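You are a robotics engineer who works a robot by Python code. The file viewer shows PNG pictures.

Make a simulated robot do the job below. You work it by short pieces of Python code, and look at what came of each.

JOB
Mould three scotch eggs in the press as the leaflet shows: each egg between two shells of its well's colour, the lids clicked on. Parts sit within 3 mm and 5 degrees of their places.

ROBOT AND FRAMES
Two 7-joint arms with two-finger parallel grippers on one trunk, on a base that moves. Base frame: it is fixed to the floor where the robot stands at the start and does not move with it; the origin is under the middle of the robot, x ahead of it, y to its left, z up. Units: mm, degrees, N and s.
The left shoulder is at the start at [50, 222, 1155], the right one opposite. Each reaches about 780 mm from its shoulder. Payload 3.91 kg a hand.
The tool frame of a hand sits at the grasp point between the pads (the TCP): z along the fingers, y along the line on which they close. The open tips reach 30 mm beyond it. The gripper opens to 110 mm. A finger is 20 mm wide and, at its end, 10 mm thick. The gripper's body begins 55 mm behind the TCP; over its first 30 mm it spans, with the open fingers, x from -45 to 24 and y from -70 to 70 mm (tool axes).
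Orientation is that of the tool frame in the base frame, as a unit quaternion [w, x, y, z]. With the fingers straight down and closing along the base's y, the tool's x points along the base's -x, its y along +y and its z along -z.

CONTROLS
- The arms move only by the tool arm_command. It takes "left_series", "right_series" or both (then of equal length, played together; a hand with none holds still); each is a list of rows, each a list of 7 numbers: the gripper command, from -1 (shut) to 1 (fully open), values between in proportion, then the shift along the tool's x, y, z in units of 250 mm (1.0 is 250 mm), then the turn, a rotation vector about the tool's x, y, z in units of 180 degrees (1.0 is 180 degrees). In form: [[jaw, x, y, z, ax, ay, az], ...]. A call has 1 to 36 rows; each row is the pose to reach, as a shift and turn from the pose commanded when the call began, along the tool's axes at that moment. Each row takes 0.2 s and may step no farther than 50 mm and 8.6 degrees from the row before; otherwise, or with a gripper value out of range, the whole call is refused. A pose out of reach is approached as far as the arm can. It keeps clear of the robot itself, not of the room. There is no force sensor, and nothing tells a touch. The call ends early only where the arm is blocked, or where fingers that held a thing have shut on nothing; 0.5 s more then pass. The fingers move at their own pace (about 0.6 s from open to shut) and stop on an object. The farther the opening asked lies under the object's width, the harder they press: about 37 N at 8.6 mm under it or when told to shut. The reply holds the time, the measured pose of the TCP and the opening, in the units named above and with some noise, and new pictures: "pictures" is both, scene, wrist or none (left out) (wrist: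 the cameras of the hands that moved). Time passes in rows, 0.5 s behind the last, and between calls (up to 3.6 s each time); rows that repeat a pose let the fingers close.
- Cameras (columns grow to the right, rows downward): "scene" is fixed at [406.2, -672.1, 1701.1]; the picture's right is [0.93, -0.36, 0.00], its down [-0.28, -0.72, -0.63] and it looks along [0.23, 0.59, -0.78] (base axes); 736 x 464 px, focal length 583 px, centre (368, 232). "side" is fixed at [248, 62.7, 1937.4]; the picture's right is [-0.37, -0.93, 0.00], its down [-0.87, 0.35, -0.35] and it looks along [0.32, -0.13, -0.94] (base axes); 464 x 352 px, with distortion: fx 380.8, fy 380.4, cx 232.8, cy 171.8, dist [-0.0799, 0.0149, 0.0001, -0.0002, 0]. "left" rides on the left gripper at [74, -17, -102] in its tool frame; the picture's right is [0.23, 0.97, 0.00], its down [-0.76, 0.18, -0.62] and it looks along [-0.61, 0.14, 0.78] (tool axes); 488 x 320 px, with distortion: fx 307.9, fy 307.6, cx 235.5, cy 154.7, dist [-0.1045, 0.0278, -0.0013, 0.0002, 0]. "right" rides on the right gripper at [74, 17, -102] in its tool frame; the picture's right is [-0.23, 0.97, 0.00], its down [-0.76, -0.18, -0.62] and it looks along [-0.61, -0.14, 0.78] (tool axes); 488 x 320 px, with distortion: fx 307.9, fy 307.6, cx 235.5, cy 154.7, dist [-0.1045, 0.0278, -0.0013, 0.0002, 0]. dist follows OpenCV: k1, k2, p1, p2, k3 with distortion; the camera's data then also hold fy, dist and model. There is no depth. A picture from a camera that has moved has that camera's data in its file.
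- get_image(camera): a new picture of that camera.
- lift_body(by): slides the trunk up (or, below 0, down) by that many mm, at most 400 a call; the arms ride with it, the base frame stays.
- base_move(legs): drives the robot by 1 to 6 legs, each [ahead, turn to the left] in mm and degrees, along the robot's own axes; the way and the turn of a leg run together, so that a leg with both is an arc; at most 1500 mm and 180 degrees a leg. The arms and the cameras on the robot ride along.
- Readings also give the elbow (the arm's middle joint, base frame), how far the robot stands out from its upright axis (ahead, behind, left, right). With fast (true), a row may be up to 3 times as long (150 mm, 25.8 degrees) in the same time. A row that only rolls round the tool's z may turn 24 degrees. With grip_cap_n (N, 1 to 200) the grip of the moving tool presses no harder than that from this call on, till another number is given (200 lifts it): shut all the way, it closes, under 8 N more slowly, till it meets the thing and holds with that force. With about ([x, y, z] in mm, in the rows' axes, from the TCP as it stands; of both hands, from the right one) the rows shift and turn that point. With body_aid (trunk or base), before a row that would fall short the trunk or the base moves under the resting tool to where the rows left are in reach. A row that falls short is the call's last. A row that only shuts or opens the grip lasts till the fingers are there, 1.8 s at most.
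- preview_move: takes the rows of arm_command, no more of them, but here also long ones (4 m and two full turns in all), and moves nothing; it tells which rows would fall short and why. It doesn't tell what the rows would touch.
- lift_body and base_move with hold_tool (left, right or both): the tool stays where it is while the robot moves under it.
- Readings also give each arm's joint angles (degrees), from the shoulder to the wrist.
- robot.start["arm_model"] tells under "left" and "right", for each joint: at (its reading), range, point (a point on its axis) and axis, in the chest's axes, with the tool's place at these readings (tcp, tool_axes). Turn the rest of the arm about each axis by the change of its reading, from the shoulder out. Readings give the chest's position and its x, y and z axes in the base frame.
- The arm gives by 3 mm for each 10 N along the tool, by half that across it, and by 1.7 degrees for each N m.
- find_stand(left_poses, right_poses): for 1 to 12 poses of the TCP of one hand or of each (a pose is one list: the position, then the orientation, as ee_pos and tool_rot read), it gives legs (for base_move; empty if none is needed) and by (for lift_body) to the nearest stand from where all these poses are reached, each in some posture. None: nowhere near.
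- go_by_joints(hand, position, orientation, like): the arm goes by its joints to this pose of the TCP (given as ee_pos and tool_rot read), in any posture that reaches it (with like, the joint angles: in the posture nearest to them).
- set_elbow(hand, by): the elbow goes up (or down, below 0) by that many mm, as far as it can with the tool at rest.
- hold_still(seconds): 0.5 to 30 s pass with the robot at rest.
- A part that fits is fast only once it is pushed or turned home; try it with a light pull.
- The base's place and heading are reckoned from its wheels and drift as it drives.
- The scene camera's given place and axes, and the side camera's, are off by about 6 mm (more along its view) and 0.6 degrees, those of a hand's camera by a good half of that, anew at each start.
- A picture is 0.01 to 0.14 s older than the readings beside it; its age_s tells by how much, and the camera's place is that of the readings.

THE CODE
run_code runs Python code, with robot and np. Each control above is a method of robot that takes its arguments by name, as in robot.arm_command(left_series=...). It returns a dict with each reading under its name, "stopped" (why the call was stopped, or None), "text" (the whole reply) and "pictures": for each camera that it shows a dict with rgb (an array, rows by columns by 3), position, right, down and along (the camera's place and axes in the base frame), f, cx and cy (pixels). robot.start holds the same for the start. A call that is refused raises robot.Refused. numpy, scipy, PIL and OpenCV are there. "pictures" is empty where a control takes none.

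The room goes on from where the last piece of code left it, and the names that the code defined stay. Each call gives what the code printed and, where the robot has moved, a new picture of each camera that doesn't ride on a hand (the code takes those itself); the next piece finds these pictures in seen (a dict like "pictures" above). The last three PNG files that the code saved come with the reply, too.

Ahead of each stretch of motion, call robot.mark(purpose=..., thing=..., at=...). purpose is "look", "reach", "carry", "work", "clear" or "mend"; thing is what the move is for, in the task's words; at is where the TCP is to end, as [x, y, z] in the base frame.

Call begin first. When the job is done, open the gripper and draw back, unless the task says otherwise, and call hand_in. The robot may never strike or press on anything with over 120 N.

Request:
begin()

```text
The code runs in /workdir/runs/start0.
time: 0.0
left_ee_pos: [323.1, 108.1, 1083.8]
left_tool_rot: [-0.001, 0.0, 1.0, 0.0]
left_opening: 109.7
left_joint angles: [100.9, 37.2, -76.2, 121.7, 108.5, -102.3, 87.6]
left_elbow: [293.6, 388.3, 1204.6]
right_ee_pos: [285.4, -189.5, 1151.3]
right_tool_rot: [0.0, 0.0, 1.0, 0.0]
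right_opening: 109.9
right_joint angles: [108.2, 52.5, -66.9, 126.0, -56.9, 111.9, -97.5]
right_elbow: [237.9, -447.7, 1224.8]
trunk travel left (down, up): [-397.0, 86.0]
robot x, y, heading: [2.9, -0.3, 0.0]
stands out: [371.0, 293.0, 451.0, 514.0]
chest position: [-0.3, 0.1, 1154.4]
chest axes: [[1.0, 0.0, 0.0], [0.0, 1.0, 0.0], [0.0, 0.0, 1.0]]
at 0 s; pictures: scene, side
```

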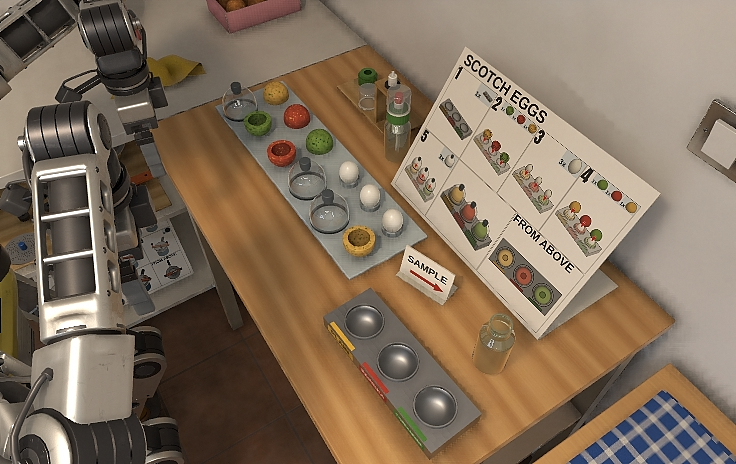

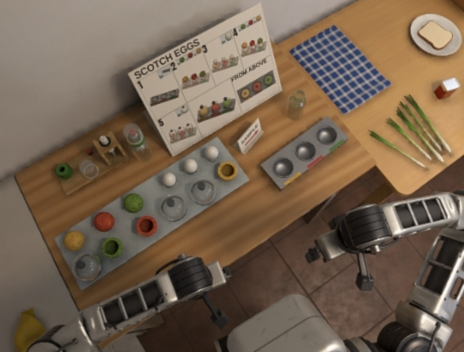

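```python
from PIL import Image
import cv2, json
print(robot.start.keys())
for k,v in robot.start.items():
    if k not in('pictures','text'): print(k,v)
P=robot.start['pictures']
for k,v in P.items():
    print(k,{a:b for a,b in v.items() if a!='rgb'})
def crop(rgb,box,s,name):
    im=Image.fromarray(rgb).crop(box); im=im.resize((int(im.width*s),int(im.height*s)),Image.LANCZOS); im.save(name)
sc=P['scene']['rgb']
crop(sc,(380,30,680,350),4,'a.png')
crop(sc,(200,60,440,290),5,'b.png')
crop(sc,(300,230,540,464),5,'c.png')
```

```text
dict_keys(['stopped', 'text', 'time', 'left_ee_pos', 'left_tool_rot', 'left_opening', 'left_joint angles', 'left_elbow', 'right_ee_pos', 'right_tool_rot', 'right_opening', 'right_joint angles', 'right_elbow', 'trunk travel left (down, up)', 'robot x, y, heading', 'stands out', 'chest position', 'chest axes', 'pictures', 'arm_model'])
stopped None
time 0.0
left_ee_pos [323.1, 108.1, 1083.8]
left_tool_rot [-0.001, 0.0, 1.0, 0.0]
left_opening 109.7
left_joint angles [100.9, 37.2, -76.2, 121.7, 108.5, -102.3, 87.6]
left_elbow [293.6, 388.3, 1204.6]
right_ee_pos [285.4, -189.5, 1151.3]
right_tool_rot [0.0, 0.0, 1.0, 0.0]
right_opening 109.9
right_joint angles [108.2, 52.5, -66.9, 126.0, -56.9, 111.9, -97.5]
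right_elbow [237.9, -447.7, 1224.8]
trunk travel left (down, up) [-397.0, 86.0]
robot x, y, heading [2.9, -0.3, 0.0]
stands out [371.0, 293.0, 451.0, 514.0]
chest position [-0.3, 0.1, 1154.4]
chest axes [[1.0, 0.0, 0.0], [0.0, 1.0, 0.0], [0.0, 0.0, 1.0]]
arm_model {'left': {'at': [100.87, 37.22, -76.21, 121.73, 108.48, -102.34, 87.63], 'range': [[-66.0, 170.0], [-23.0, 147.0], [-147.0, 147.0], [2.0, 144.0], [-164.0, 164.0], [-115.0, 115.0], [-172.0, 172.0]], 'point': [[50.0, 157.8, 0.0], [50.0, 222.2, 0.0], [119.8, 276.2, 13.4], [293.4, 386.8, 51.6], [316.1, 299.0, 77.5], [324.1, 107.9, 119.5], [324.1, 107.9, 64.5]], 'axis': [[0.0, -1.0, 0.0], [-0.1886, 0.0, 0.982], [-0.782, -0.6049, -0.1502], [0.3247, -0.1897, -0.9266], [-0.0412, 0.9759, -0.2143], [-0.9991, -0.0421, 0.0006], [0.0005, 0.0005, 1.0]], 'slides': [False, False, False, False, False, False, False], 'tcp': [324.0, 107.8, -70.5], 'tool_axes': [[-1.0, -0.0007, 0.0005], [-0.0007, 1.0, -0.0005], [-0.0005, -0.0005, -1.0]]}, 'right': {'at': [108.17, 52.47, -66.92, 126.0, -56.91, 111.93, -97.52], 'range': [[-66.0, 170.0], [-23.0, 147.0], [-147.0, 147.0], [2.0, 144.0], [-164.0, 164.0], [-115.0, 115.0], [-172.0, 172.0]], 'point': [[50.0, -157.8, 0.0], [50.0, -222.2, 0.0], [101.7, -293.0, 17.0], [233.7, -447.0, 68.5], [261.0, -368.5, 113.1], [284.8, -188.4, 186.3], [284.8, -188.4, 131.3]], 'axis': [[0.0, -1.0, 0.0], [0.3119, 0.0, -0.9501], [0.5788, -0.793, 0.19], [-0.5823, -0.2388, 0.7771], [0.1216, 0.9196, 0.3737], [-0.9914, 0.1311, -0.0001], [0.0001, 0.0001, -1.0]], 'slides': [False, False, False, False, False, False, False], 'tcp': [284.8, -188.4, -3.7], 'tool_axes': [[-1.0, 0.0001, -0.0001], [0.0001, 1.0, 0.0001], [0.0001, 0.0001, -1.0]]}}
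scene {'position': array([ 406.2, -672.1, 1701.1]), 'right': array([ 0.933 , -0.3599,  0.    ]), 'down': array([-0.2794, -0.7242, -0.6305]), 'along': array([ 0.2269,  0.5882, -0.7762]), 'f': 582.6, 'cx': 368.0, 'cy': 232.0, 'age_s': 0.077}
right {'position': array([ 211.2, -172. , 1252.5]), 'right': array([2.265e-01, 9.740e-01, 7.000e-04]), 'down': array([ 0.7606, -0.1773,  0.6244]), 'along': array([ 0.6084, -0.141 , -0.781 ]), 'f': 307.9, 'cx': 235.5, 'cy': 154.7, 'fy': 307.6, 'dist': array([-0.1045,  0.0278, -0.0013,  0.0002,  0.    ]), 'model': 'radial', 'age_s': 0.03}
left {'position': array([ 249.6,   91.3, 1185.1]), 'right': array([-0.2278,  0.9737, -0.002 ]), 'down': array([0.7628, 0.1797, 0.6212]), 'along': array([ 0.6052,  0.14  , -0.7837]), 'f': 307.9, 'cx': 235.5, 'cy': 154.7, 'fy': 307.6, 'dist': array([-0.1045,  0.0278, -0.0013,  0.0002,  0.    ]), 'model': 'radial', 'age_s': 0.038}
side {'position': array([ 248. ,   62.7, 1937.4]), 'right': array([-0.3741, -0.9274,  0.    ]), 'down': array([-0.8697,  0.3508, -0.3473]), 'along': array([ 0.3221, -0.1299, -0.9377]), 'f': 380.8, 'cx': 232.8, 'cy': 171.8, 'fy': 380.4, 'dist': array([-0.0799,  0.0149,  0.0001, -0.0002,  0.    ]), 'model': 'radial', 'age_s': 0.069}
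at 0 s; pictures: a.png, b.png, c.png
```

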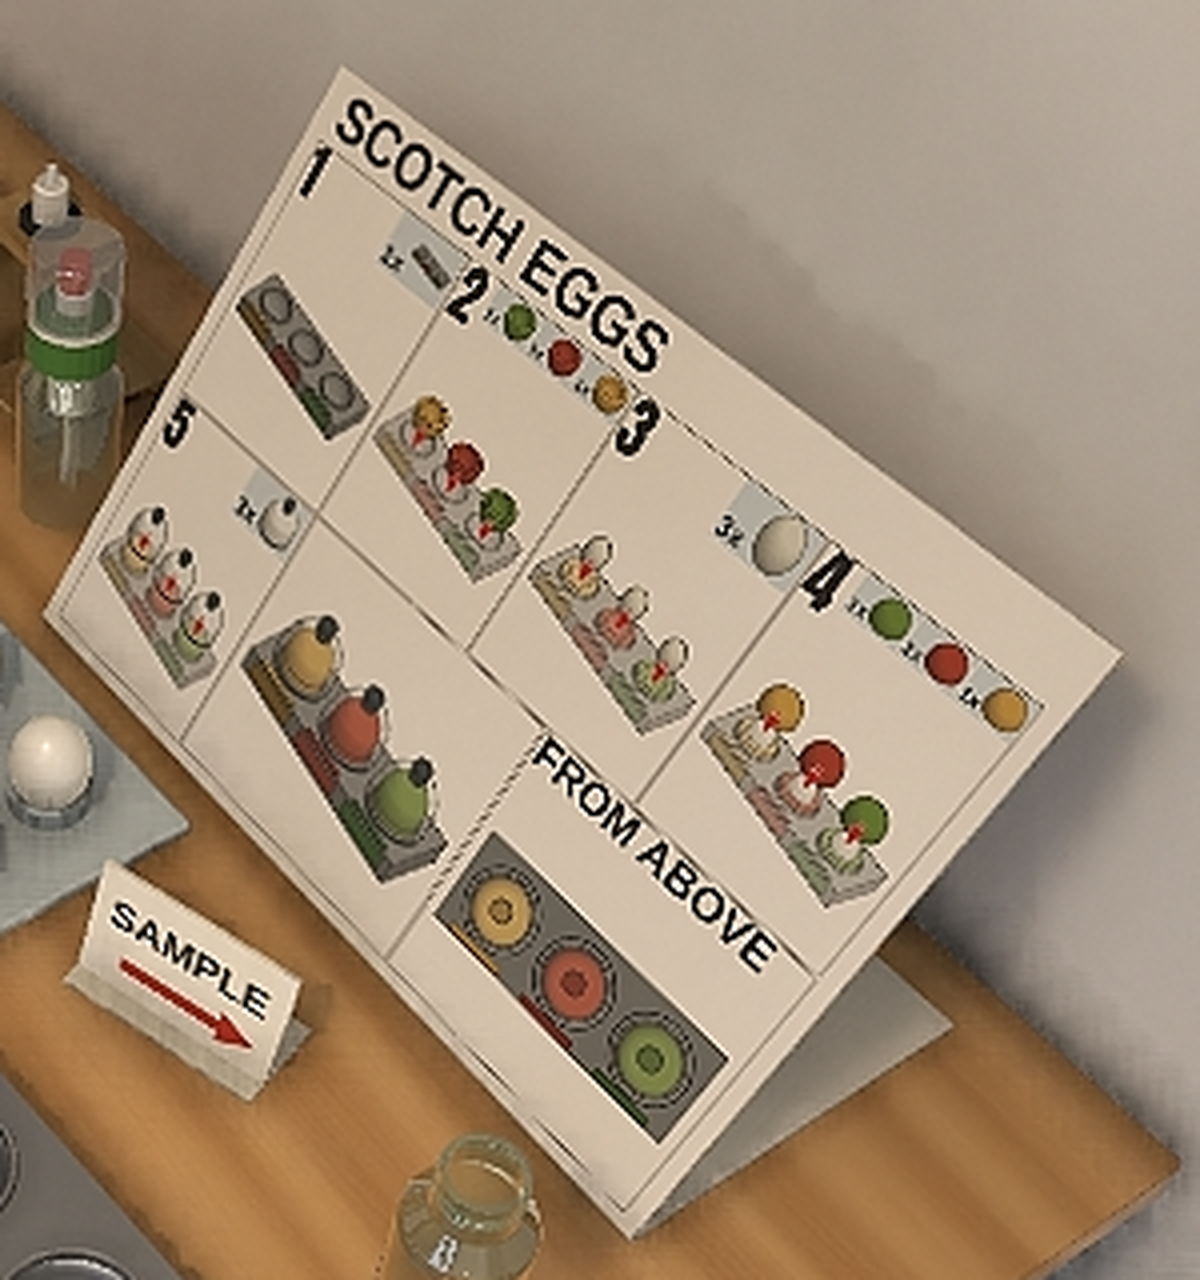

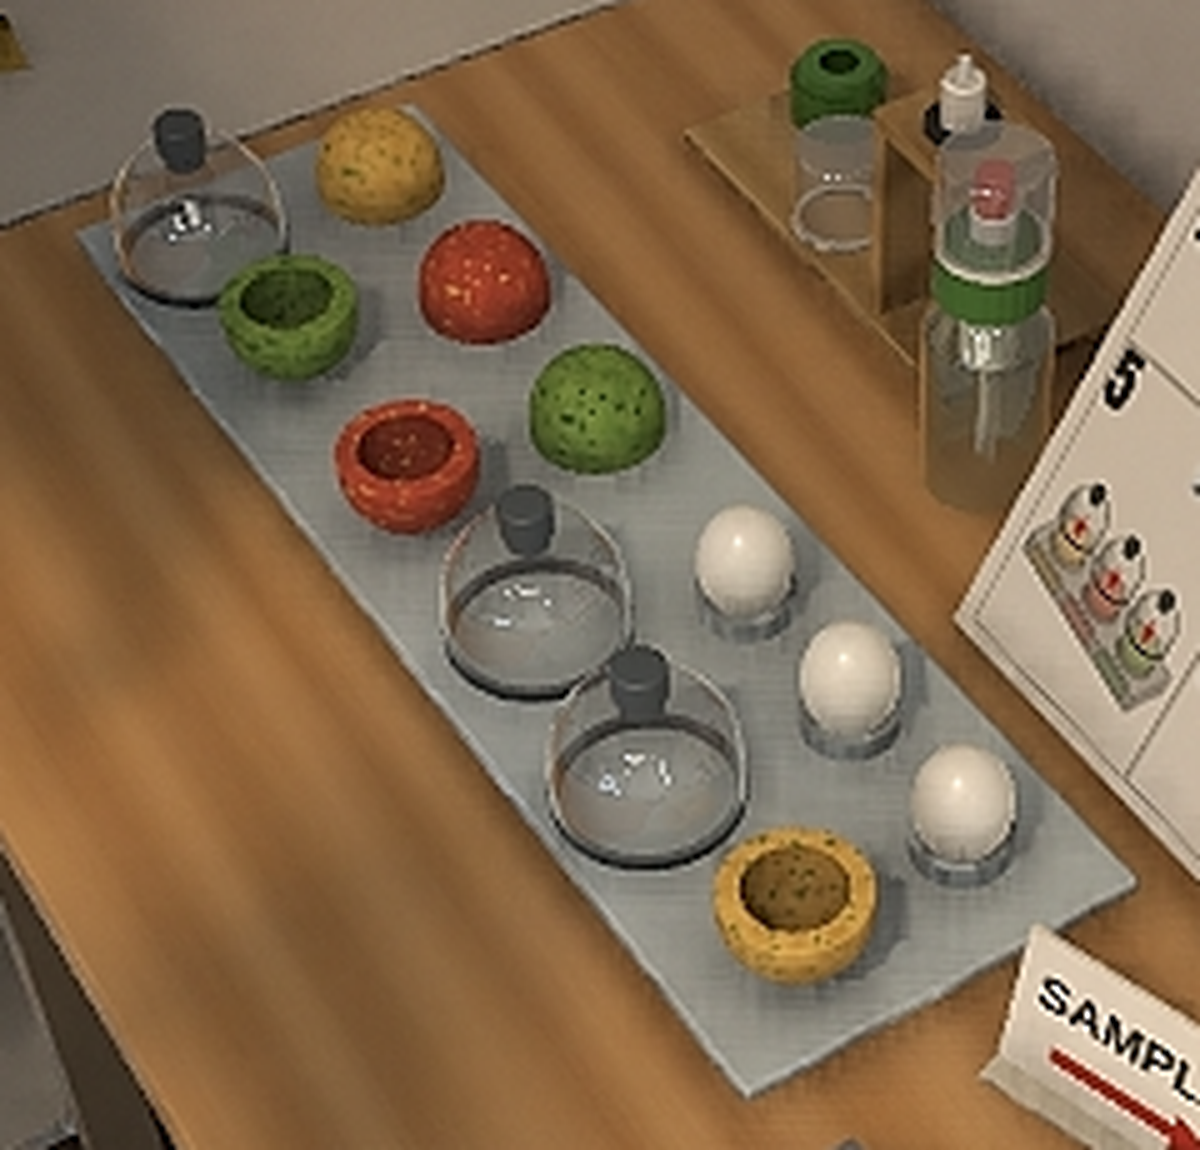

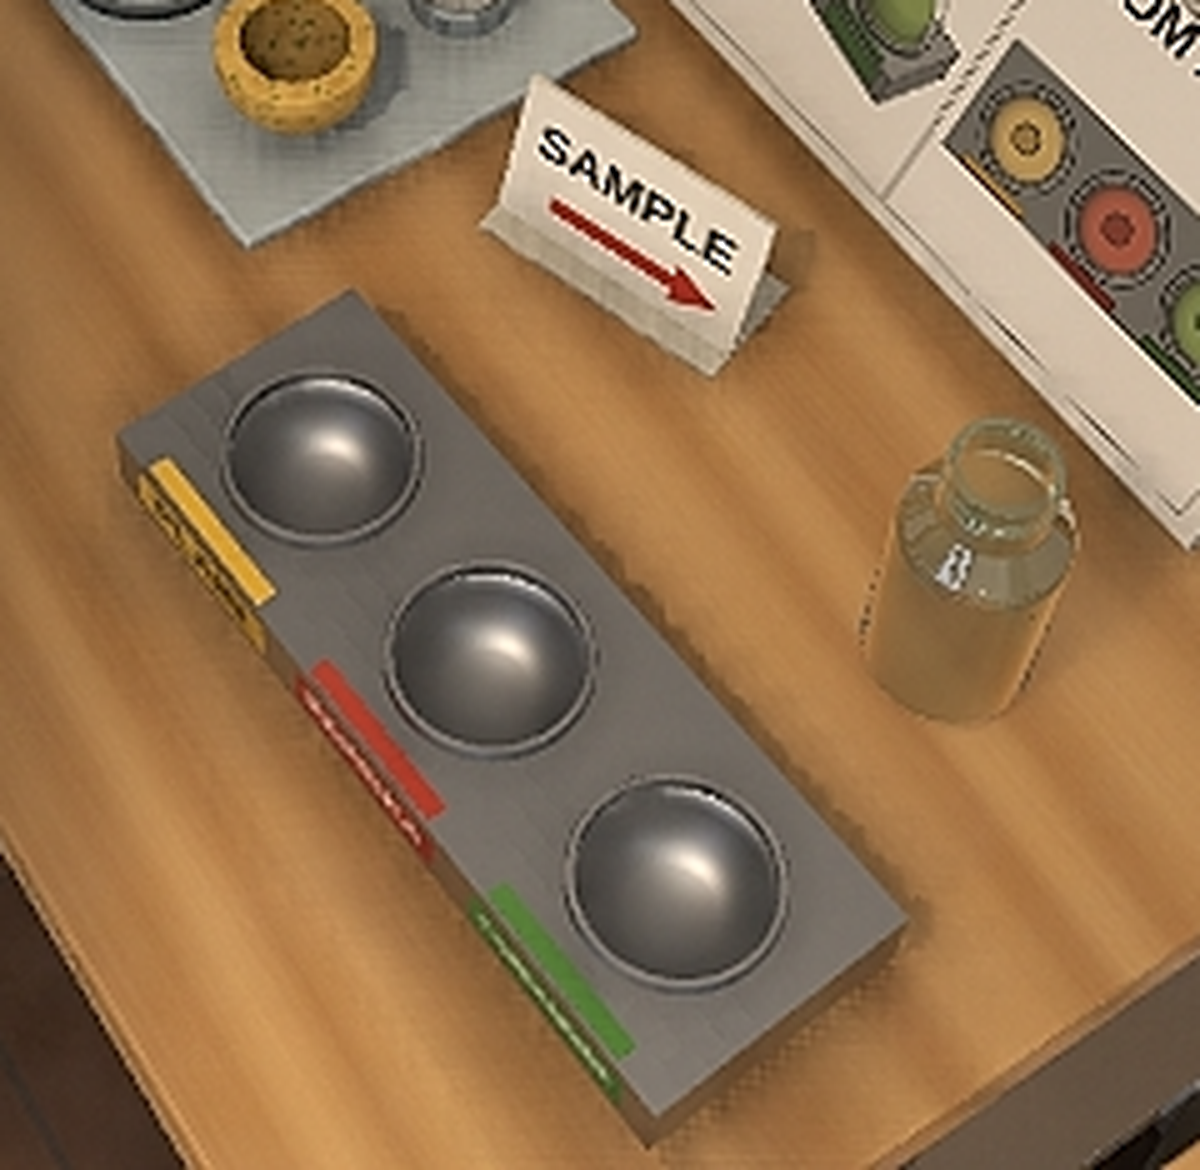

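```python
sd=P['side']['rgb']
crop(sd,(40,100,380,310),4,'a.png')
crop(P['left']['rgb'],(0,0,488,320),2.5,'b.png')
crop(P['right']['rgb'],(0,0,488,320),2.5,'c.png')
```

```text
at 0 s; pictures: a.png, b.png, c.png
```

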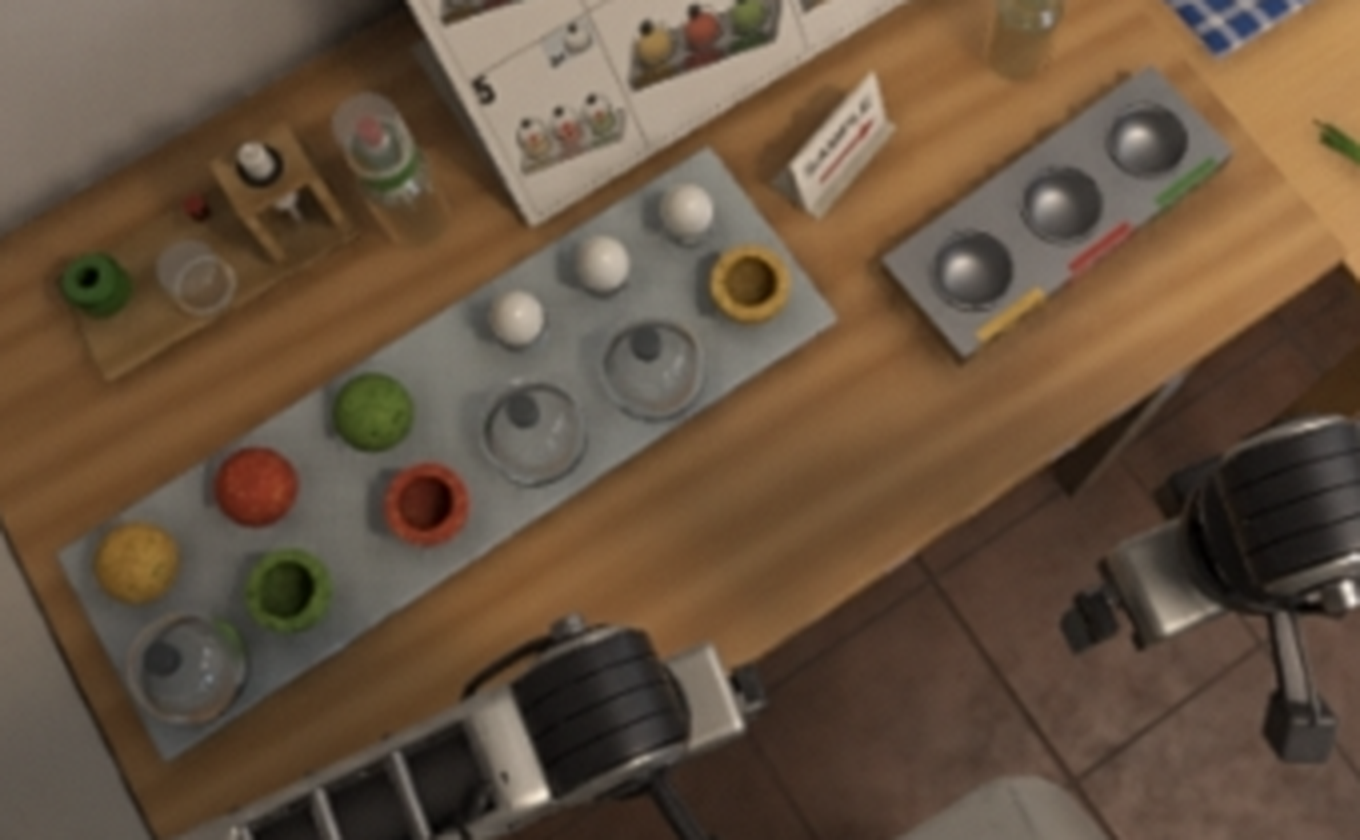

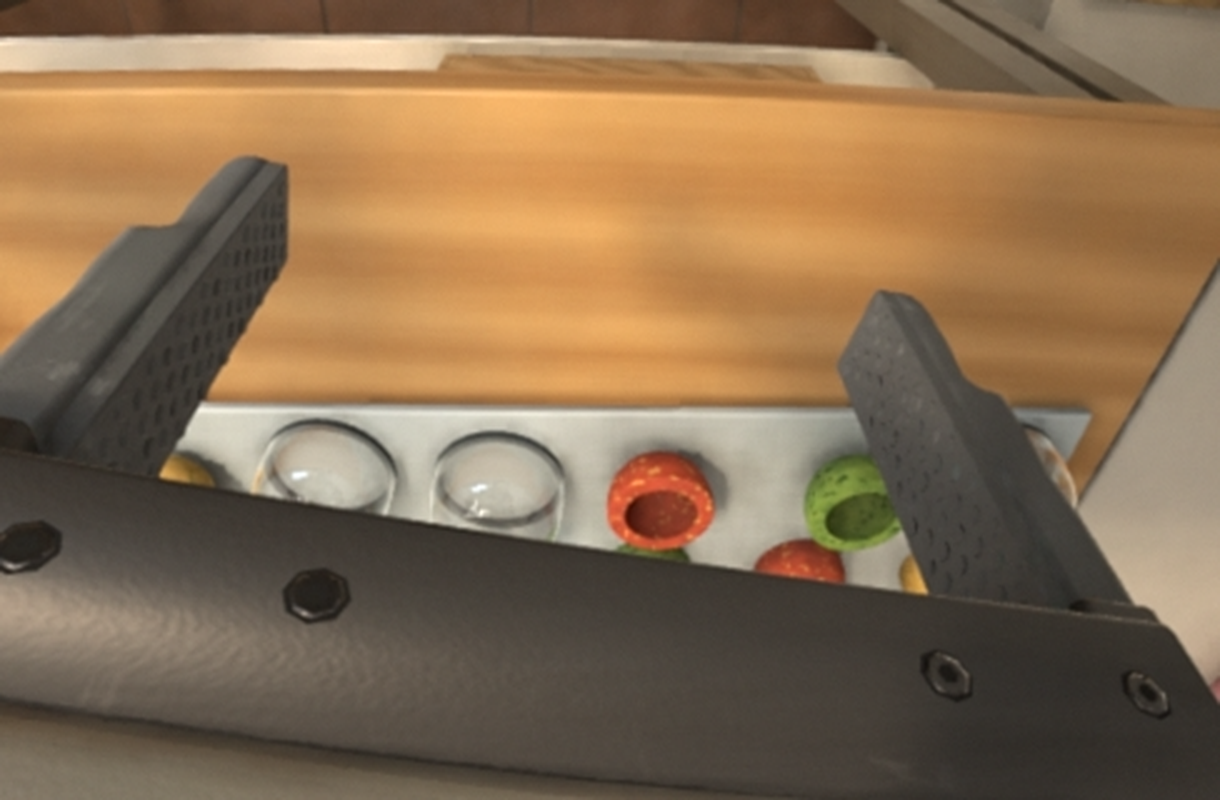

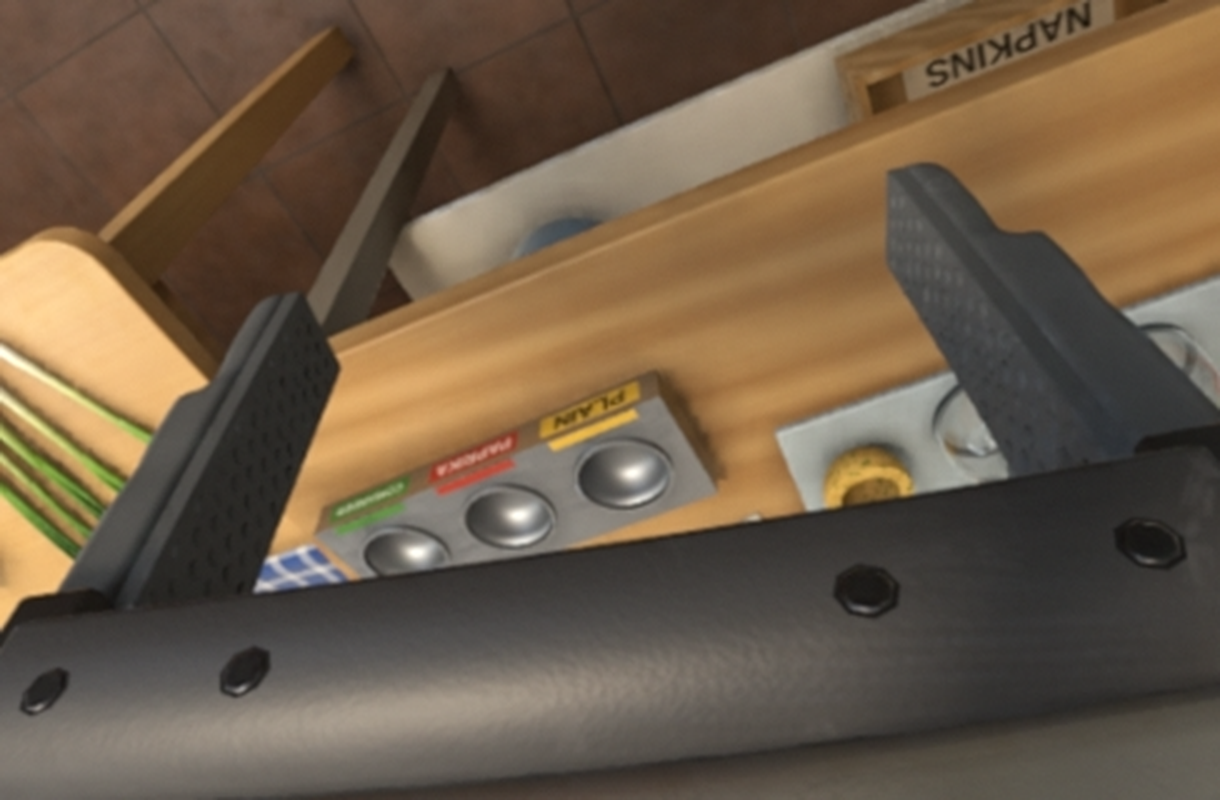

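```python
from scipy.spatial.transform import Rotation as Rot
from scipy.optimize import least_squares
def camR(c): 
    R=np.array([c['right'],c['down'],c['along']],float)
    u,s,vt=np.linalg.svd(R); return u@vt
def proj(c,X):
    X=np.atleast_2d(np.array(X,float)); p=(X-c['position'])@camR(c).T
    x=p[:,0]/p[:,2]; y=p[:,1]/p[:,2]
    if 'dist' in c:
        k1,k2,p1,p2,k3=c['dist']; r2=x*x+y*y; rad=1+k1*r2+k2*r2**2+k3*r2**3
        x,y=x*rad+2*p1*x*y+p2*(r2+2*x*x), y*rad+p1*(r2+2*y*y)+2*p2*x*y
    return np.c_[c['f']*x+c['cx'],c.get('fy',c['f'])*y+c['cy']]
def ray(c,uv):
    uv=np.atleast_2d(np.array(uv,float))
    K=np.array([[c['f'],0,c['cx']],[0,c.get('fy',c['f']),c['cy']],[0,0,1]])
    n=cv2.undistortPointsIter(uv.reshape(-1,1,2),K,np.array(c.get('dist',np.zeros(5)),float),None,None,(3,50,1e-9)).reshape(-1,2)
    d=np.c_[n,np.ones(len(n))]@camR(c); return d/np.linalg.norm(d,axis=1)[:,None]
def onz(c,uv,z):
    d=ray(c,uv); return c['position']+d*((z-c['position'][2])/d[:,2])[:,None]
def tri(obs):
    A=np.zeros((3,3));b=np.zeros(3)
    for c,uv in obs:
        d=ray(c,uv)[0];M=np.eye(3)-np.outer(d,d);A+=M;b+=M@c['position']
    X=np.linalg.solve(A,b)
    return X,[np.round(proj(c,X)[0]-uv,1) for c,uv in obs]
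def grab(cam,n=4):
    L=[]
    for i in range(n):
        r=robot.get_image(camera=cam); L.append(r['pictures'][cam])
    c=dict(L[-1]); c['rgb']=np.clip(np.mean([l['rgb'] for l in L],0)+.5,0,255).astype(np.uint8)
    for k in('position','right','down','along'): c[k]=np.mean([l[k] for l in L],0)
    c['r']={k:v for k,v in r.items() if k not in('pictures',)}
    return c
np.set_printoptions(precision=2,suppress=True,linewidth=150)
C0={k:grab(k,4) for k in('scene','side','left','right')}
print(C0['right']['r'])
def cropg(rgb,box,s,name,step=10,marks=None):
    from PIL import ImageDraw
    im=Image.fromarray(rgb).crop(box); im=im.resize((int(im.width*s),int(im.height*s)),Image.BICUBIC)
    d=ImageDraw.Draw(im)
    for x in range((box[0]//step+1)*step,box[2],step):
        X=(x-box[0]+.5)*s; d.line([(X,0),(X,8)],fill=(0,255,255)); d.text((X+2,8),str(x),fill=(0,255,255))
    for y in range((box[1]//step+1)*step,box[3],step):
        Y=(y-box[1]+.5)*s; d.line([(0,Y),(8,Y)],fill=(0,255,255)); d.text((10,Y-5),str(y),fill=(0,255,255))
    if marks is not None:
        for u,v in marks:
            X=(u-box[0]+.5)*s;Y=(v-box[1]+.5)*s; d.ellipse([X-1,Y-1,X+1,Y+1],fill=(255,0,255))
    im.save(name); return im
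S=C0['scene'];D=C0['side'];L=C0['left'];R=C0['right']
def cb(p,o,s): return np.array(o)+np.array(p)/s-.5
pts={
'tray_nr':[(S,cb((750,1096),(200,60),5)),(D,cb((836,319),(40,100),4)),(R,cb((777,431),(0,0),2.5))],
'tray_fr':[(S,cb((1136,882),(200,60),5)),(D,cb((709,148),(40,100),4))],
'tray_nl':[(S,cb((78,235),(200,60),5)),(D,cb((168,760),(40,100),4)),(L,cb((1092,411),(0,0),2.5))],
'tray_fl':[(S,cb((412,104),(200,60),5)),(D,cb((58,556),(40,100),4))],
'press_nl':[(S,cb((118,436),(300,230),5)),(D,cb((963,358),(40,100),4)),(R,cb((660,395),(0,0),2.5))],
'press_fl':[(S,cb((353,288),(300,230),5)),(D,cb((882,260),(40,100),4)),(R,cb((718,491),(0,0),2.5))],
'press_fr':[(S,cb((910,918),(300,230),5)),(D,cb((1152,66),(40,100),4))],
'press_nr':[(S,cb((659,1114),(300,230),5)),(D,cb((1233,152),(40,100),4))],
'wY':[(S,cb((322,458),(300,230),5)),(D,cb((973,270),(40,100),4)),(R,cb((624,473),(0,0),2.5))],
'wR':[(S,cb((490,659),(300,230),5)),(D,cb((1061,204),(40,100),4)),(R,cb((509,516),(0,0),2.5))],
'wG':[(S,cb((676,882),(300,230),5)),(D,cb((1147,140),(40,100),4))],
'cupY':[(S,cb((796,886),(200,60),5)),(D,cb((750,283),(40,100),4))],
'cupR':[(S,cb((406,448),(200,60),5)),(D,cb((425,503),(40,100),4)),(L,cb((661,514),(0,0),2.5))],
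'cupG':[(S,cb((287,297),(200,60),5)),(D,cb((288,590),(40,100),4))],
'knob1':[(S,cb((179,123),(200,60),5)),(D,cb((161,658),(40,100),4))],
'knob2':[(S,cb((525,503),(200,60),5)),(D,cb((523,408),(40,100),4))],
'knob3':[(S,cb((640,665),(200,60),5)),(D,cb((646,342),(40,100),4))],
'egg1':[(S,cb((744,560),(200,60),5)),(D,cb((517,317),(40,100),4))],
'egg2':[(S,cb((850,678),(200,60),5)),(D,cb((602,263),(40,100),4))],
'egg3':[(S,cb((963,802),(200,60),5)),(D,cb((686,209),(40,100),4))],
'domeY':[(S,cb((380,168),(200,60),5)),(D,cb((137,562),(40,100),4))],
'domeR':[(S,cb((484,284),(200,60),5)),(D,cb((256,486),(40,100),4))],
'domeG':[(S,cb((598,410),(200,60),5)),(D,cb((373,411),(40,100),4))],
}
for k,o in pts.items(): print(k,*tri(o))
```

```text
{'stopped': None, 'text': 'taken', 'taken': ''}
tray_nr [ 581.32 -123.35  861.13] [array([-1.1,  1.1]), array([ 0.3, -1.2]), array([ 1.6, -0.6])]
tray_fr [747.58 -83.93 861.2 ] [array([-0.8,  0.6]), array([-0.2, -0.5])]
tray_nl [456.24 434.56 855.98] [array([-2.5,  0.6]), array([-1.5, -0.4]), array([-3.6,  0.8])]
tray_fl [625.57 470.89 856.72] [array([-1.3,  0.9]), array([-0.6, -1.2])]
press_nl [ 511.22 -193.79  885.9 ] [array([-1.2,  1.2]), array([ 0.6, -1.3]), array([ 2.3, -0.8])]
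press_fl [ 602.4  -169.24  887.82] [array([-0.9,  1.1]), array([ 0.6, -1.1]), array([ 2.2, -0.6])]
press_fr [ 672.94 -427.49  888.01] [array([-1.4,  0.9]), array([-0.3, -0.7])]
press_nr [ 582.81 -451.73  887.56] [array([-1.1,  0.8]), array([-0.3, -0.5])]
wY [ 568.78 -227.83  890.36] [array([-1.1,  1.3]), array([ 0.7, -1. ]), array([ 2.4, -0.3])]
wR [ 591.03 -312.33  892.03] [array([-1.1,  1.5]), array([ 1.2, -0.9]), array([ 3.1, -0.2])]
wG [ 615.57 -393.8   889.06] [array([-0.8,  0.5]), array([-0.2, -0.4])]
cupY [619.28 -67.45 896.6 ] [array([-1.4,  0.9]), array([-0.4, -0.9])]
cupR [552.6  202.92 893.92] [array([-1.2,  0.7]), array([-0.2, -1. ]), array([0.5, 0. ])]
cupG [530.09 310.79 893.93] [array([-1.5,  0.9]), array([-0.6, -1.2])]
knob1 [508.72 393.93 930.52] [array([-1.7,  1. ]), array([-0.7, -1.4])]
knob2 [579.25 115.31 932.88] [array([-1.2,  0.7]), array([-0.4, -0.8])]
knob3 [592.76  20.38 933.04] [array([-1.4,  0.9]), array([-0.5, -0.9])]
egg1 [660.48  99.37 888.55] [array([-0.9,  0.6]), array([-0.3, -0.7])]
egg2 [677.36  27.16 887.12] [array([-0.8,  0.5]), array([-0.3, -0.6])]
egg3 [693.71 -45.98 888.39] [array([-0.6,  0.4]), array([-0.2, -0.4])]
domeY [595.73 412.98 869.45] [array([-1.3,  0.8]), array([-0.6, -1.1])]
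domeR [616.9  317.34 870.12] [array([-1.2,  0.8]), array([-0.5, -1. ])]
domeG [638.47 221.47 870.76] [array([-1.1,  0.7]), array([-0.4, -0.8])]
at 0 s; pictures: none, as the robot has not moved
```

```python
cropg(S['rgb'],(0,100,380,464),3,'a.png',20)
cropg(D['rgb'],(0,0,464,352),3,'b.png',20)
print('edge',onz(S,[(152,128),(250,318),(335,460)],857))
print('edge',onz(D,[cb((760,650),(40,100),4),cb((1342,264),(40,100),4)],857))
print('leg foot',onz(R,[cb((450,72),(0,0),2.5)],0),onz(D,[cb((1072,492),(40,100),4)],0),onz(S,[(236,329)],0))
q=[0,0,1,0]
keys=['wY','wR','wG','cupY','cupG','knob1','egg1','egg3','domeY','domeG']
poses=[list(np.round(tri(pts[k])[0][:2]))+[910]+q for k in keys]
for h in('left','right'):
    r=robot.find_stand(**{h+'_poses':[[float(a) for a in p] for p in poses]}); print(h,r)
```

```text
edge [[ 318.28  410.19  857.  ]
 [ 403.   -133.93  857.  ]
 [ 459.61 -403.76  857.  ]]
edge [[ 373.16   22.15  857.  ]
 [ 474.51 -500.82  857.  ]]
leg foot [[ 508.73 -469.19    0.  ]] [[ 507.71 -460.32    0.  ]] [[346.37 388.11   0.  ]]
left {'stopped': None, 'text': 'legs: [[0.0, -26.6], [167.7, 0.0], [0.0, -33.4]]\nby: 0.0', 'legs': [[0.0, -26.6], [167.7, 0.0], [0.0, -33.4]], 'by': 0.0, 'pictures': {}}
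right {'stopped': None, 'text': 'legs: [[0.0, 45.0], [106.1, 0.0], [0.0, 15.0]]\nby: 0.0', 'legs': [[0.0, 45.0], [106.1, 0.0], [0.0, 15.0]], 'by': 0.0, 'pictures': {}}
at 0 s; pictures: scene, side, a.png, b.png
```

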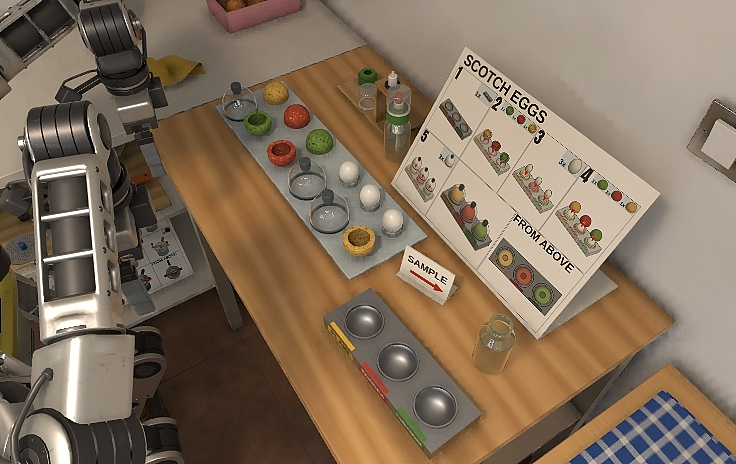

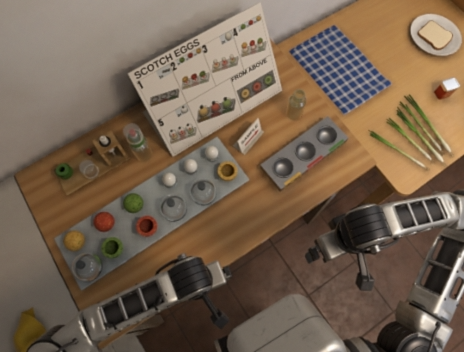

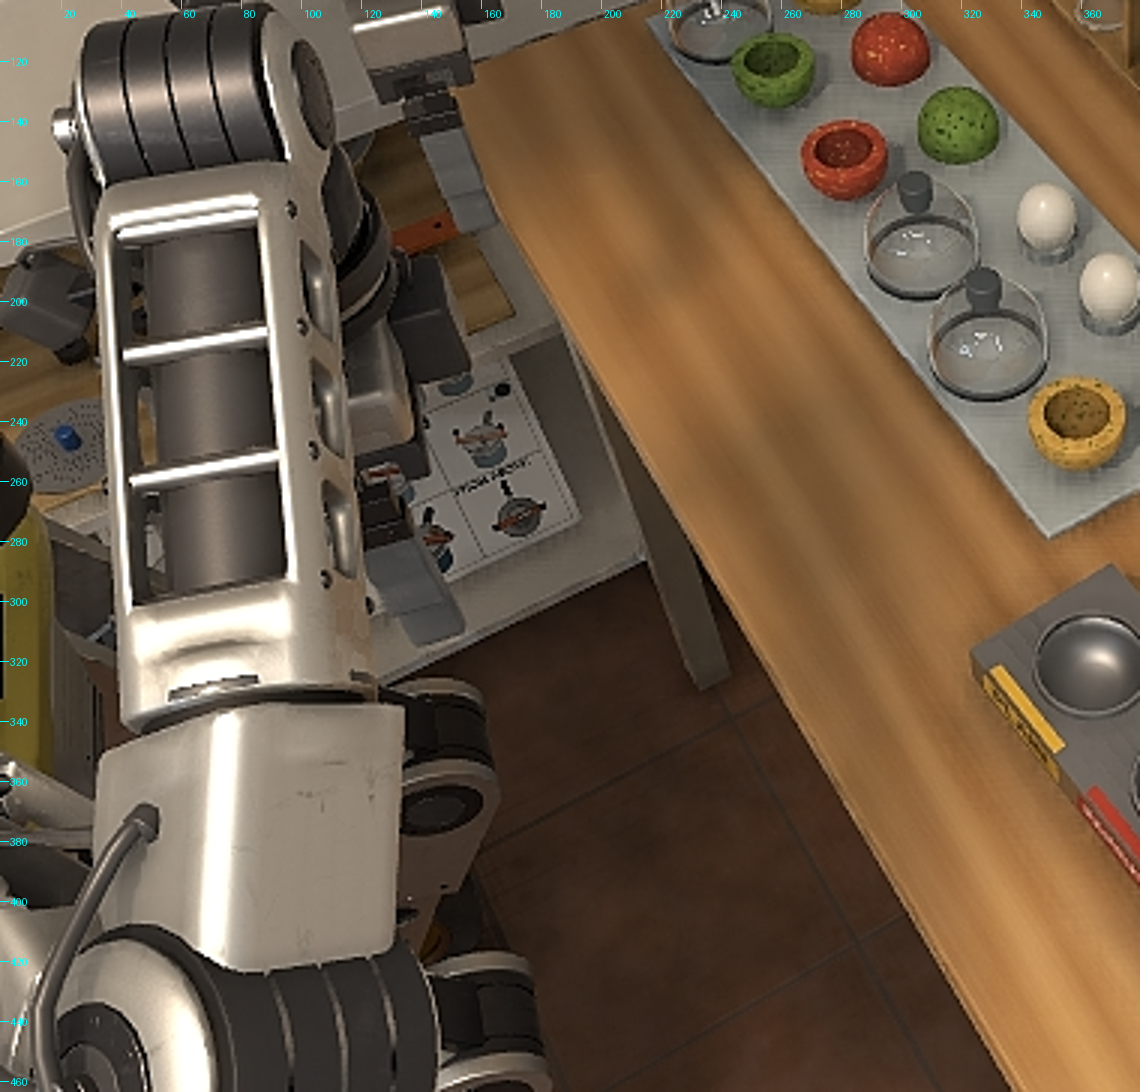

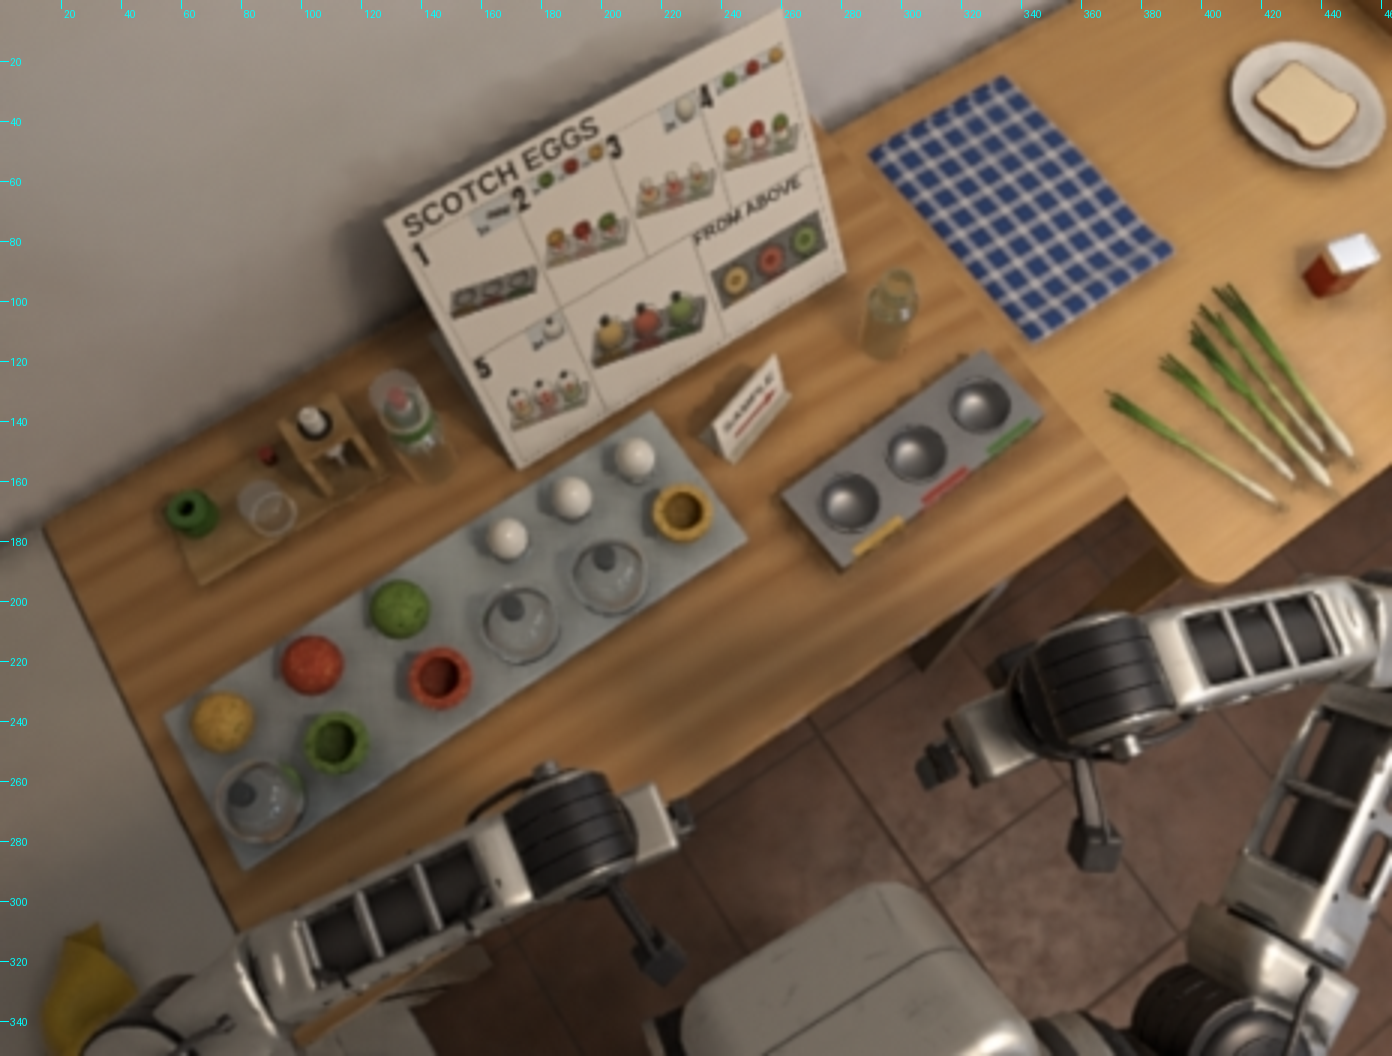

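```python
for z in(0,300,1250,1400): print(z,onz(D,[(230,335),(260,312),(288,295),(303,297),(343,345),(150,345),(160,322)],z).round().tolist())
for z in(0,100,200,300): print('S',z,onz(S,[(157,395),(163,412),(143,412),(130,325),(215,286)],z).round().tolist())
for z in(800,857,900): print('S counter',z,onz(S,[(0,180),(125,143),(156,121),(215,102)],z).round().tolist())
cropg(np.clip(S['rgb'].astype(float)*1.8,0,255).astype(np.uint8),(80,300,220,464),7,'a.png',20)
cropg(S['rgb'],(0,0,380,260),3,'b.png',20)
```

```text
0 [[152.0, 116.0, 0.0], [195.0, -57.0, 0.0], [216.0, -216.0, 0.0], [180.0, -280.0, 0.0], [-94.0, -362.0, 0.0], [250.0, 484.0, 0.0], [331.0, 406.0, 0.0]]
300 [[167.0, 107.0, 300.0], [203.0, -39.0, 300.0], [221.0, -172.0, 300.0], [190.0, -227.0, 300.0], [-41.0, -296.0, 300.0], [250.0, 418.0, 300.0], [318.0, 353.0, 300.0]]
1250 [[214.0, 81.0, 1250.0], [229.0, 20.0, 1250.0], [237.0, -36.0, 1250.0], [224.0, -59.0, 1250.0], [127.0, -88.0, 1250.0], [249.0, 212.0, 1250.0], [277.0, 184.0, 1250.0]]
1400 [[221.0, 77.0, 1400.0], [233.0, 29.0, 1400.0], [239.0, -14.0, 1400.0], [229.0, -32.0, 1400.0], [153.0, -55.0, 1400.0], [249.0, 179.0, 1400.0], [271.0, 158.0, 1400.0]]
S 0 [[68.0, 249.0, 0.0], [77.0, 188.0, 0.0], [21.0, 210.0, 0.0], [20.0, 530.0, 0.0], [317.0, 583.0, 0.0]]
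S 100 [[88.0, 195.0, 100.0], [97.0, 138.0, 100.0], [44.0, 158.0, 100.0], [43.0, 459.0, 100.0], [322.0, 509.0, 100.0]]
S 200 [[108.0, 141.0, 200.0], [116.0, 87.0, 200.0], [67.0, 106.0, 200.0], [66.0, 389.0, 200.0], [327.0, 435.0, 200.0]]
S 300 [[128.0, 87.0, 300.0], [135.0, 37.0, 300.0], [89.0, 54.0, 300.0], [88.0, 318.0, 300.0], [332.0, 361.0, 300.0]]
S counter 800 [[-16.0, 430.0, 800.0], [248.0, 453.0, 800.0], [325.0, 505.0, 800.0], [469.0, 525.0, 800.0]]
S counter 857 [[11.0, 360.0, 857.0], [258.0, 382.0, 857.0], [330.0, 431.0, 857.0], [465.0, 449.0, 857.0]]
S counter 900 [[31.0, 307.0, 900.0], [265.0, 328.0, 900.0], [334.0, 375.0, 900.0], [462.0, 392.0, 900.0]]
at 0 s; pictures: a.png, b.png
```

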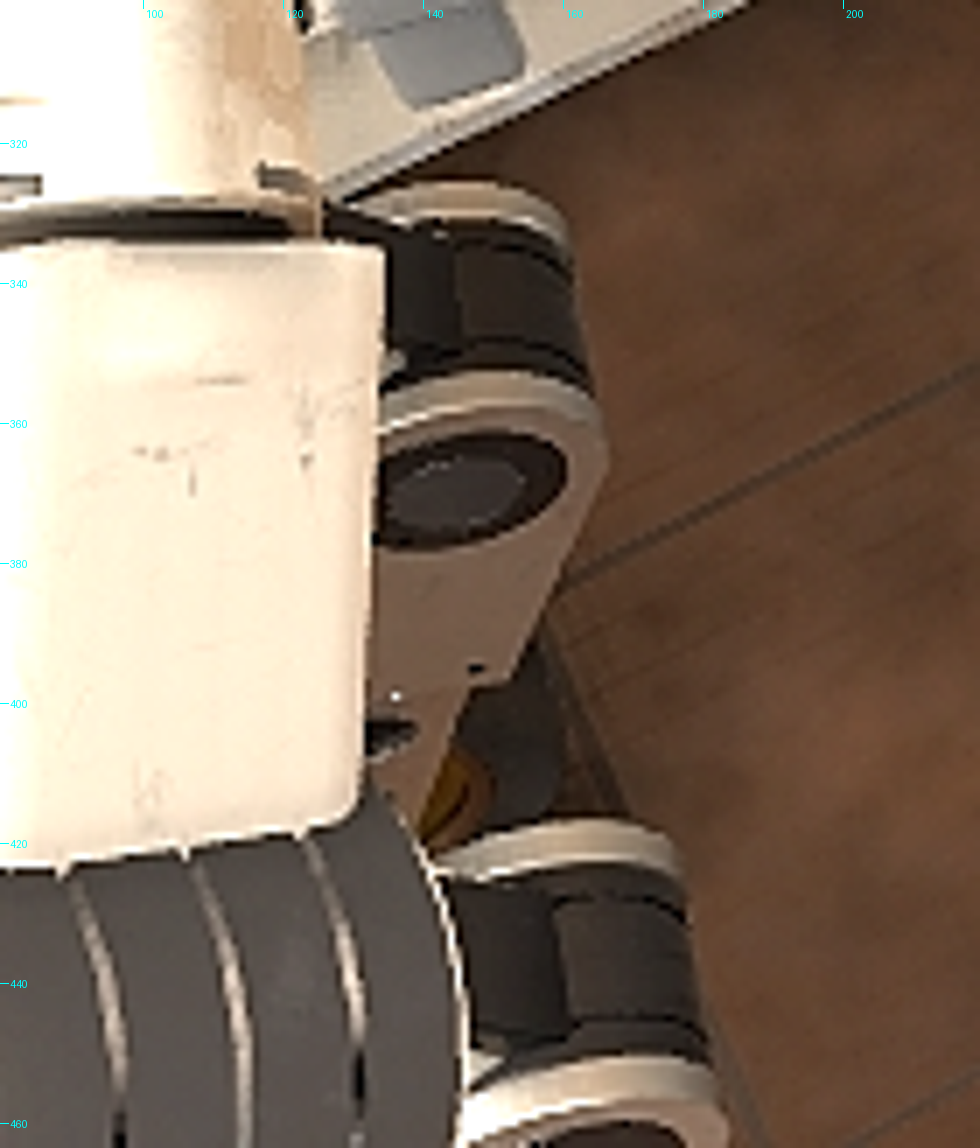

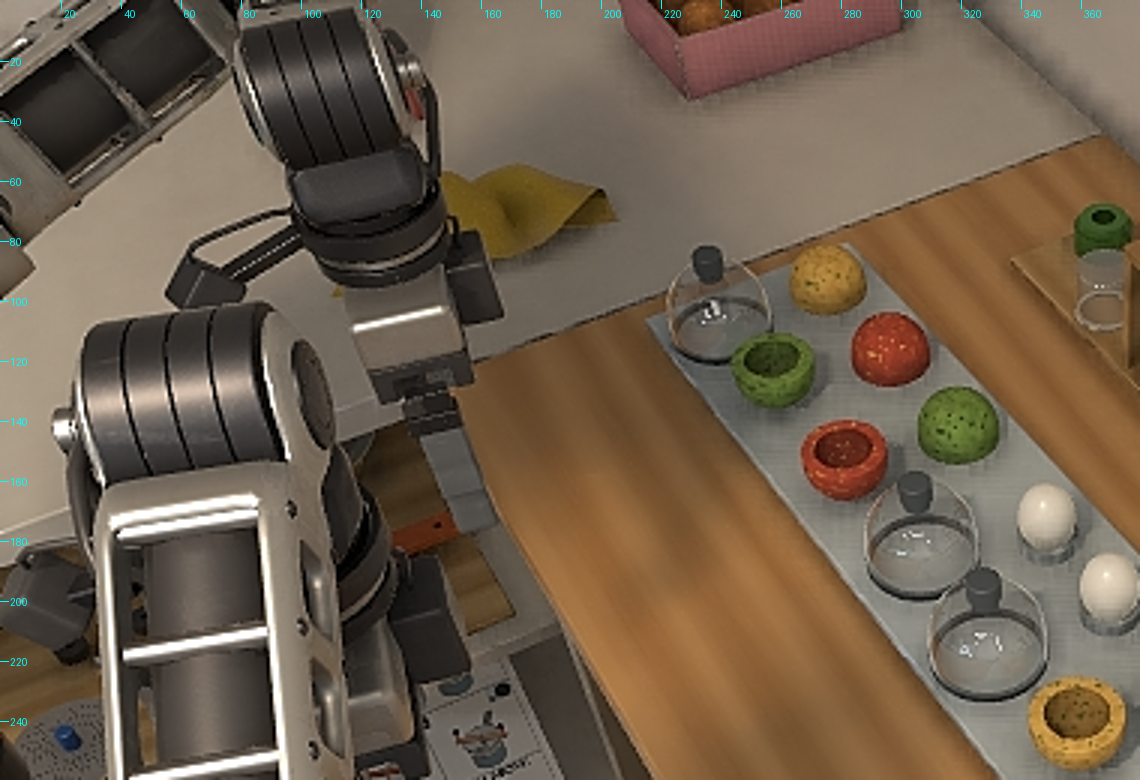

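```python
AM=robot.start['arm_model']
def fk(h,q,full=False):
    m=AM[h];T=np.eye(4);Ps=[]
    for i in range(7):
        a=np.array(m['axis'][i]);a=a/np.linalg.norm(a);p=np.array(m['point'][i])
        Ps.append(T[:3,:3]@p+T[:3,3])
        Rm=Rot.from_rotvec(a*np.radians(q[i]-m['at'][i])).as_matrix()
        M=np.eye(4);M[:3,:3]=Rm;M[:3,3]=p-Rm@p;T=T@M
    p=T[:3,:3]@np.array(m['tcp'])+T[:3,3];Rm=T[:3,:3]@np.array(m['tool_axes']).T
    return (p,Rm,Ps) if full else (p,Rm)
R0=np.diag([-1.,1,-1])
def Rz(a): return Rot.from_euler('z',a,degrees=True).as_matrix()
def ik(h,p,Rm,q0,ez=30):
    rg=np.array(AM[h]['range'])
    def f(q):
        a,b,Ps=fk(h,q,True)
        return np.r_[a-p,200*Rot.from_matrix(b@Rm.T).as_rotvec(),0.01*(Ps[3][2]-ez),0.003*(q-q0)]
    s=least_squares(f,np.clip(q0,rg[:,0]+1,rg[:,1]-1),bounds=(rg[:,0],rg[:,1]))
    return s.x,np.linalg.norm(s.fun[:6])
W0={k:tri(o)[0] for k,o in pts.items()}
for (cx,cy,hd) in[(90,-120,-45),(110,-90,-60),(120,-165,-30)]:
    print(cx,cy,hd,'shoulder',Rz(hd)@[50,222,0]+[cx,cy,0]); q=np.array(AM['left']['at'])
    for k in['cupY','wY','wG','egg3','knob2','cupR','knob1','domeY']:
        p=Rz(-hd)@(np.r_[W0[k][:2],920]-[cx,cy,1154.4])
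        q,e=ik('left',p,Rz(-hd-30)@R0,q)
        print('  ',k,q.round(),round(e,1),(Rz(hd)@fk('left',q,True)[2][3]+[cx,cy,1154]).round())
print('leaflet',tri([(S,(465,46)),(D,(127.5,73))]),tri([(S,(660,193.5)),(D,(260,2))]))
print('spray',tri([(S,(398,92)),(D,(132,131))]),'bottle',tri([(S,(501,324)),(D,(298,94))]),'sign',tri([(S,(407,245)),(D,(237,141))]),tri([(S,(455,275)),(D,(258,118))]))
```

```text
90 -120 -45 shoulder [282.33   1.62   0.  ]
   cupY [  93.   89. -102.  115.   86.  -82.   41.] 0.0 [ 509.  196. 1151.]
   wY [ 102.   58. -114.  110.   92.  -75.   65.] 0.0 [ 575.   51. 1183.]
   wG [  98.   24. -115.   63.  107.  -74.   51.] 0.0 [ 552. -122. 1183.]
   egg3 [ 134.   83. -147.   97.   93.  -77.   27.] 0.0 [ 523.  177. 1175.]
   knob2 [ 79. 124. -94. 122.  88. -76.  12.] 0.0 [ 360.  289. 1181.]
   cupR [ 81. 138. -97. 117.  90. -75.  -6.] 0.0 [ 291.  298. 1184.]
   knob1 [  82.  146. -101.   86.   98.  -75.  -46.] 0.0 [ 247.  297. 1184.]
   domeY [  78.  127. -102.   64.  107.  -74.  -52.] 0.0 [ 344.  292. 1183.]
110 -90 -60 shoulder [327.26 -22.3    0.  ]
   cupY [ 73. 112. -87. 127.  87. -75.  45.] 0.0 [ 528.  197. 1183.]
   wY [ 114.   76. -126.  122.   88.  -76.   74.] 0.0 [ 616.   49. 1178.]
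   wG [ 100.   45. -114.   81.  100.  -74.   63.] 0.0 [ 609. -115. 1184.]
   egg3 [ 71. 109. -85. 110.  91. -75.  30.] 0.0 [ 539.  187. 1181.]
   knob2 [ 63. 147. -98. 129.  95. -58.   8.] 0.1 [ 376.  252. 1262.]
   cupR [  26.  147. -110.  121.  142.  -24.  -42.] 0.0 [ 426.  164. 1366.]
   knob1 [  47.  147. -135.   86.  158.  -43.  -82.] 0.0 [ 385.  226. 1309.]
   domeY [  76.  147. -112.   66.  114.  -69.  -58.] 0.0 [ 364.  269. 1205.]
120 -165 -30 shoulder [274.3    2.26   0.  ]
   cupY [ 109.   72. -122.  113.   90.  -76.   40.] 0.0 [ 506.  188. 1181.]
   wY [  99.   43. -110.  108.   92.  -75.   64.] 0.0 [ 567.   51. 1184.]
   wG [  97.    8. -114.   61.  108.  -74.   49.] 0.0 [ 543. -124. 1183.]
   egg3 [ 108.   67. -121.   95.   96.  -75.   25.] 0.0 [ 519.  171. 1184.]
   knob2 [ 71. 108. -85. 120.  89. -76.  12.] 0.0 [ 359.  287. 1180.]
   cupR [ 77. 121. -92. 116.  90. -75.  -6.] 0.0 [ 291.  299. 1184.]
   knob1 [ 79. 130. -98.  85.  98. -74. -46.] 0.0 [ 247.  298. 1184.]
   domeY [ 70. 111. -94.  62. 107. -74. -52.] 0.0 [ 345.  291. 1183.]
leaflet (array([ 884.05,   98.84, 1117.02]), [array([-0.4,  0.3]), array([-0.1, -0.3])]) (array([ 971.05, -311.12, 1119.26]), [array([ 0.1, -0. ]), array([0., 0.])])
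spray (array([ 779.56,  144.15, 1014.22]), [array([-1. ,  0.8]), array([-0.3, -0.8])]) bottle (array([ 738.18, -343.22,  965.57]), [array([-0.2,  0.1]), array([-0. , -0.1])]) sign (array([ 686.57, -126.93,  914.13]), [array([-0.7,  0.5]), array([-0.2, -0.5])]) (array([ 733.27, -214.32,  917.03]), [array([-1.1,  0.7]), array([-0.3, -0.6])])
at 0 s; pictures: none, as the robot has not moved
```

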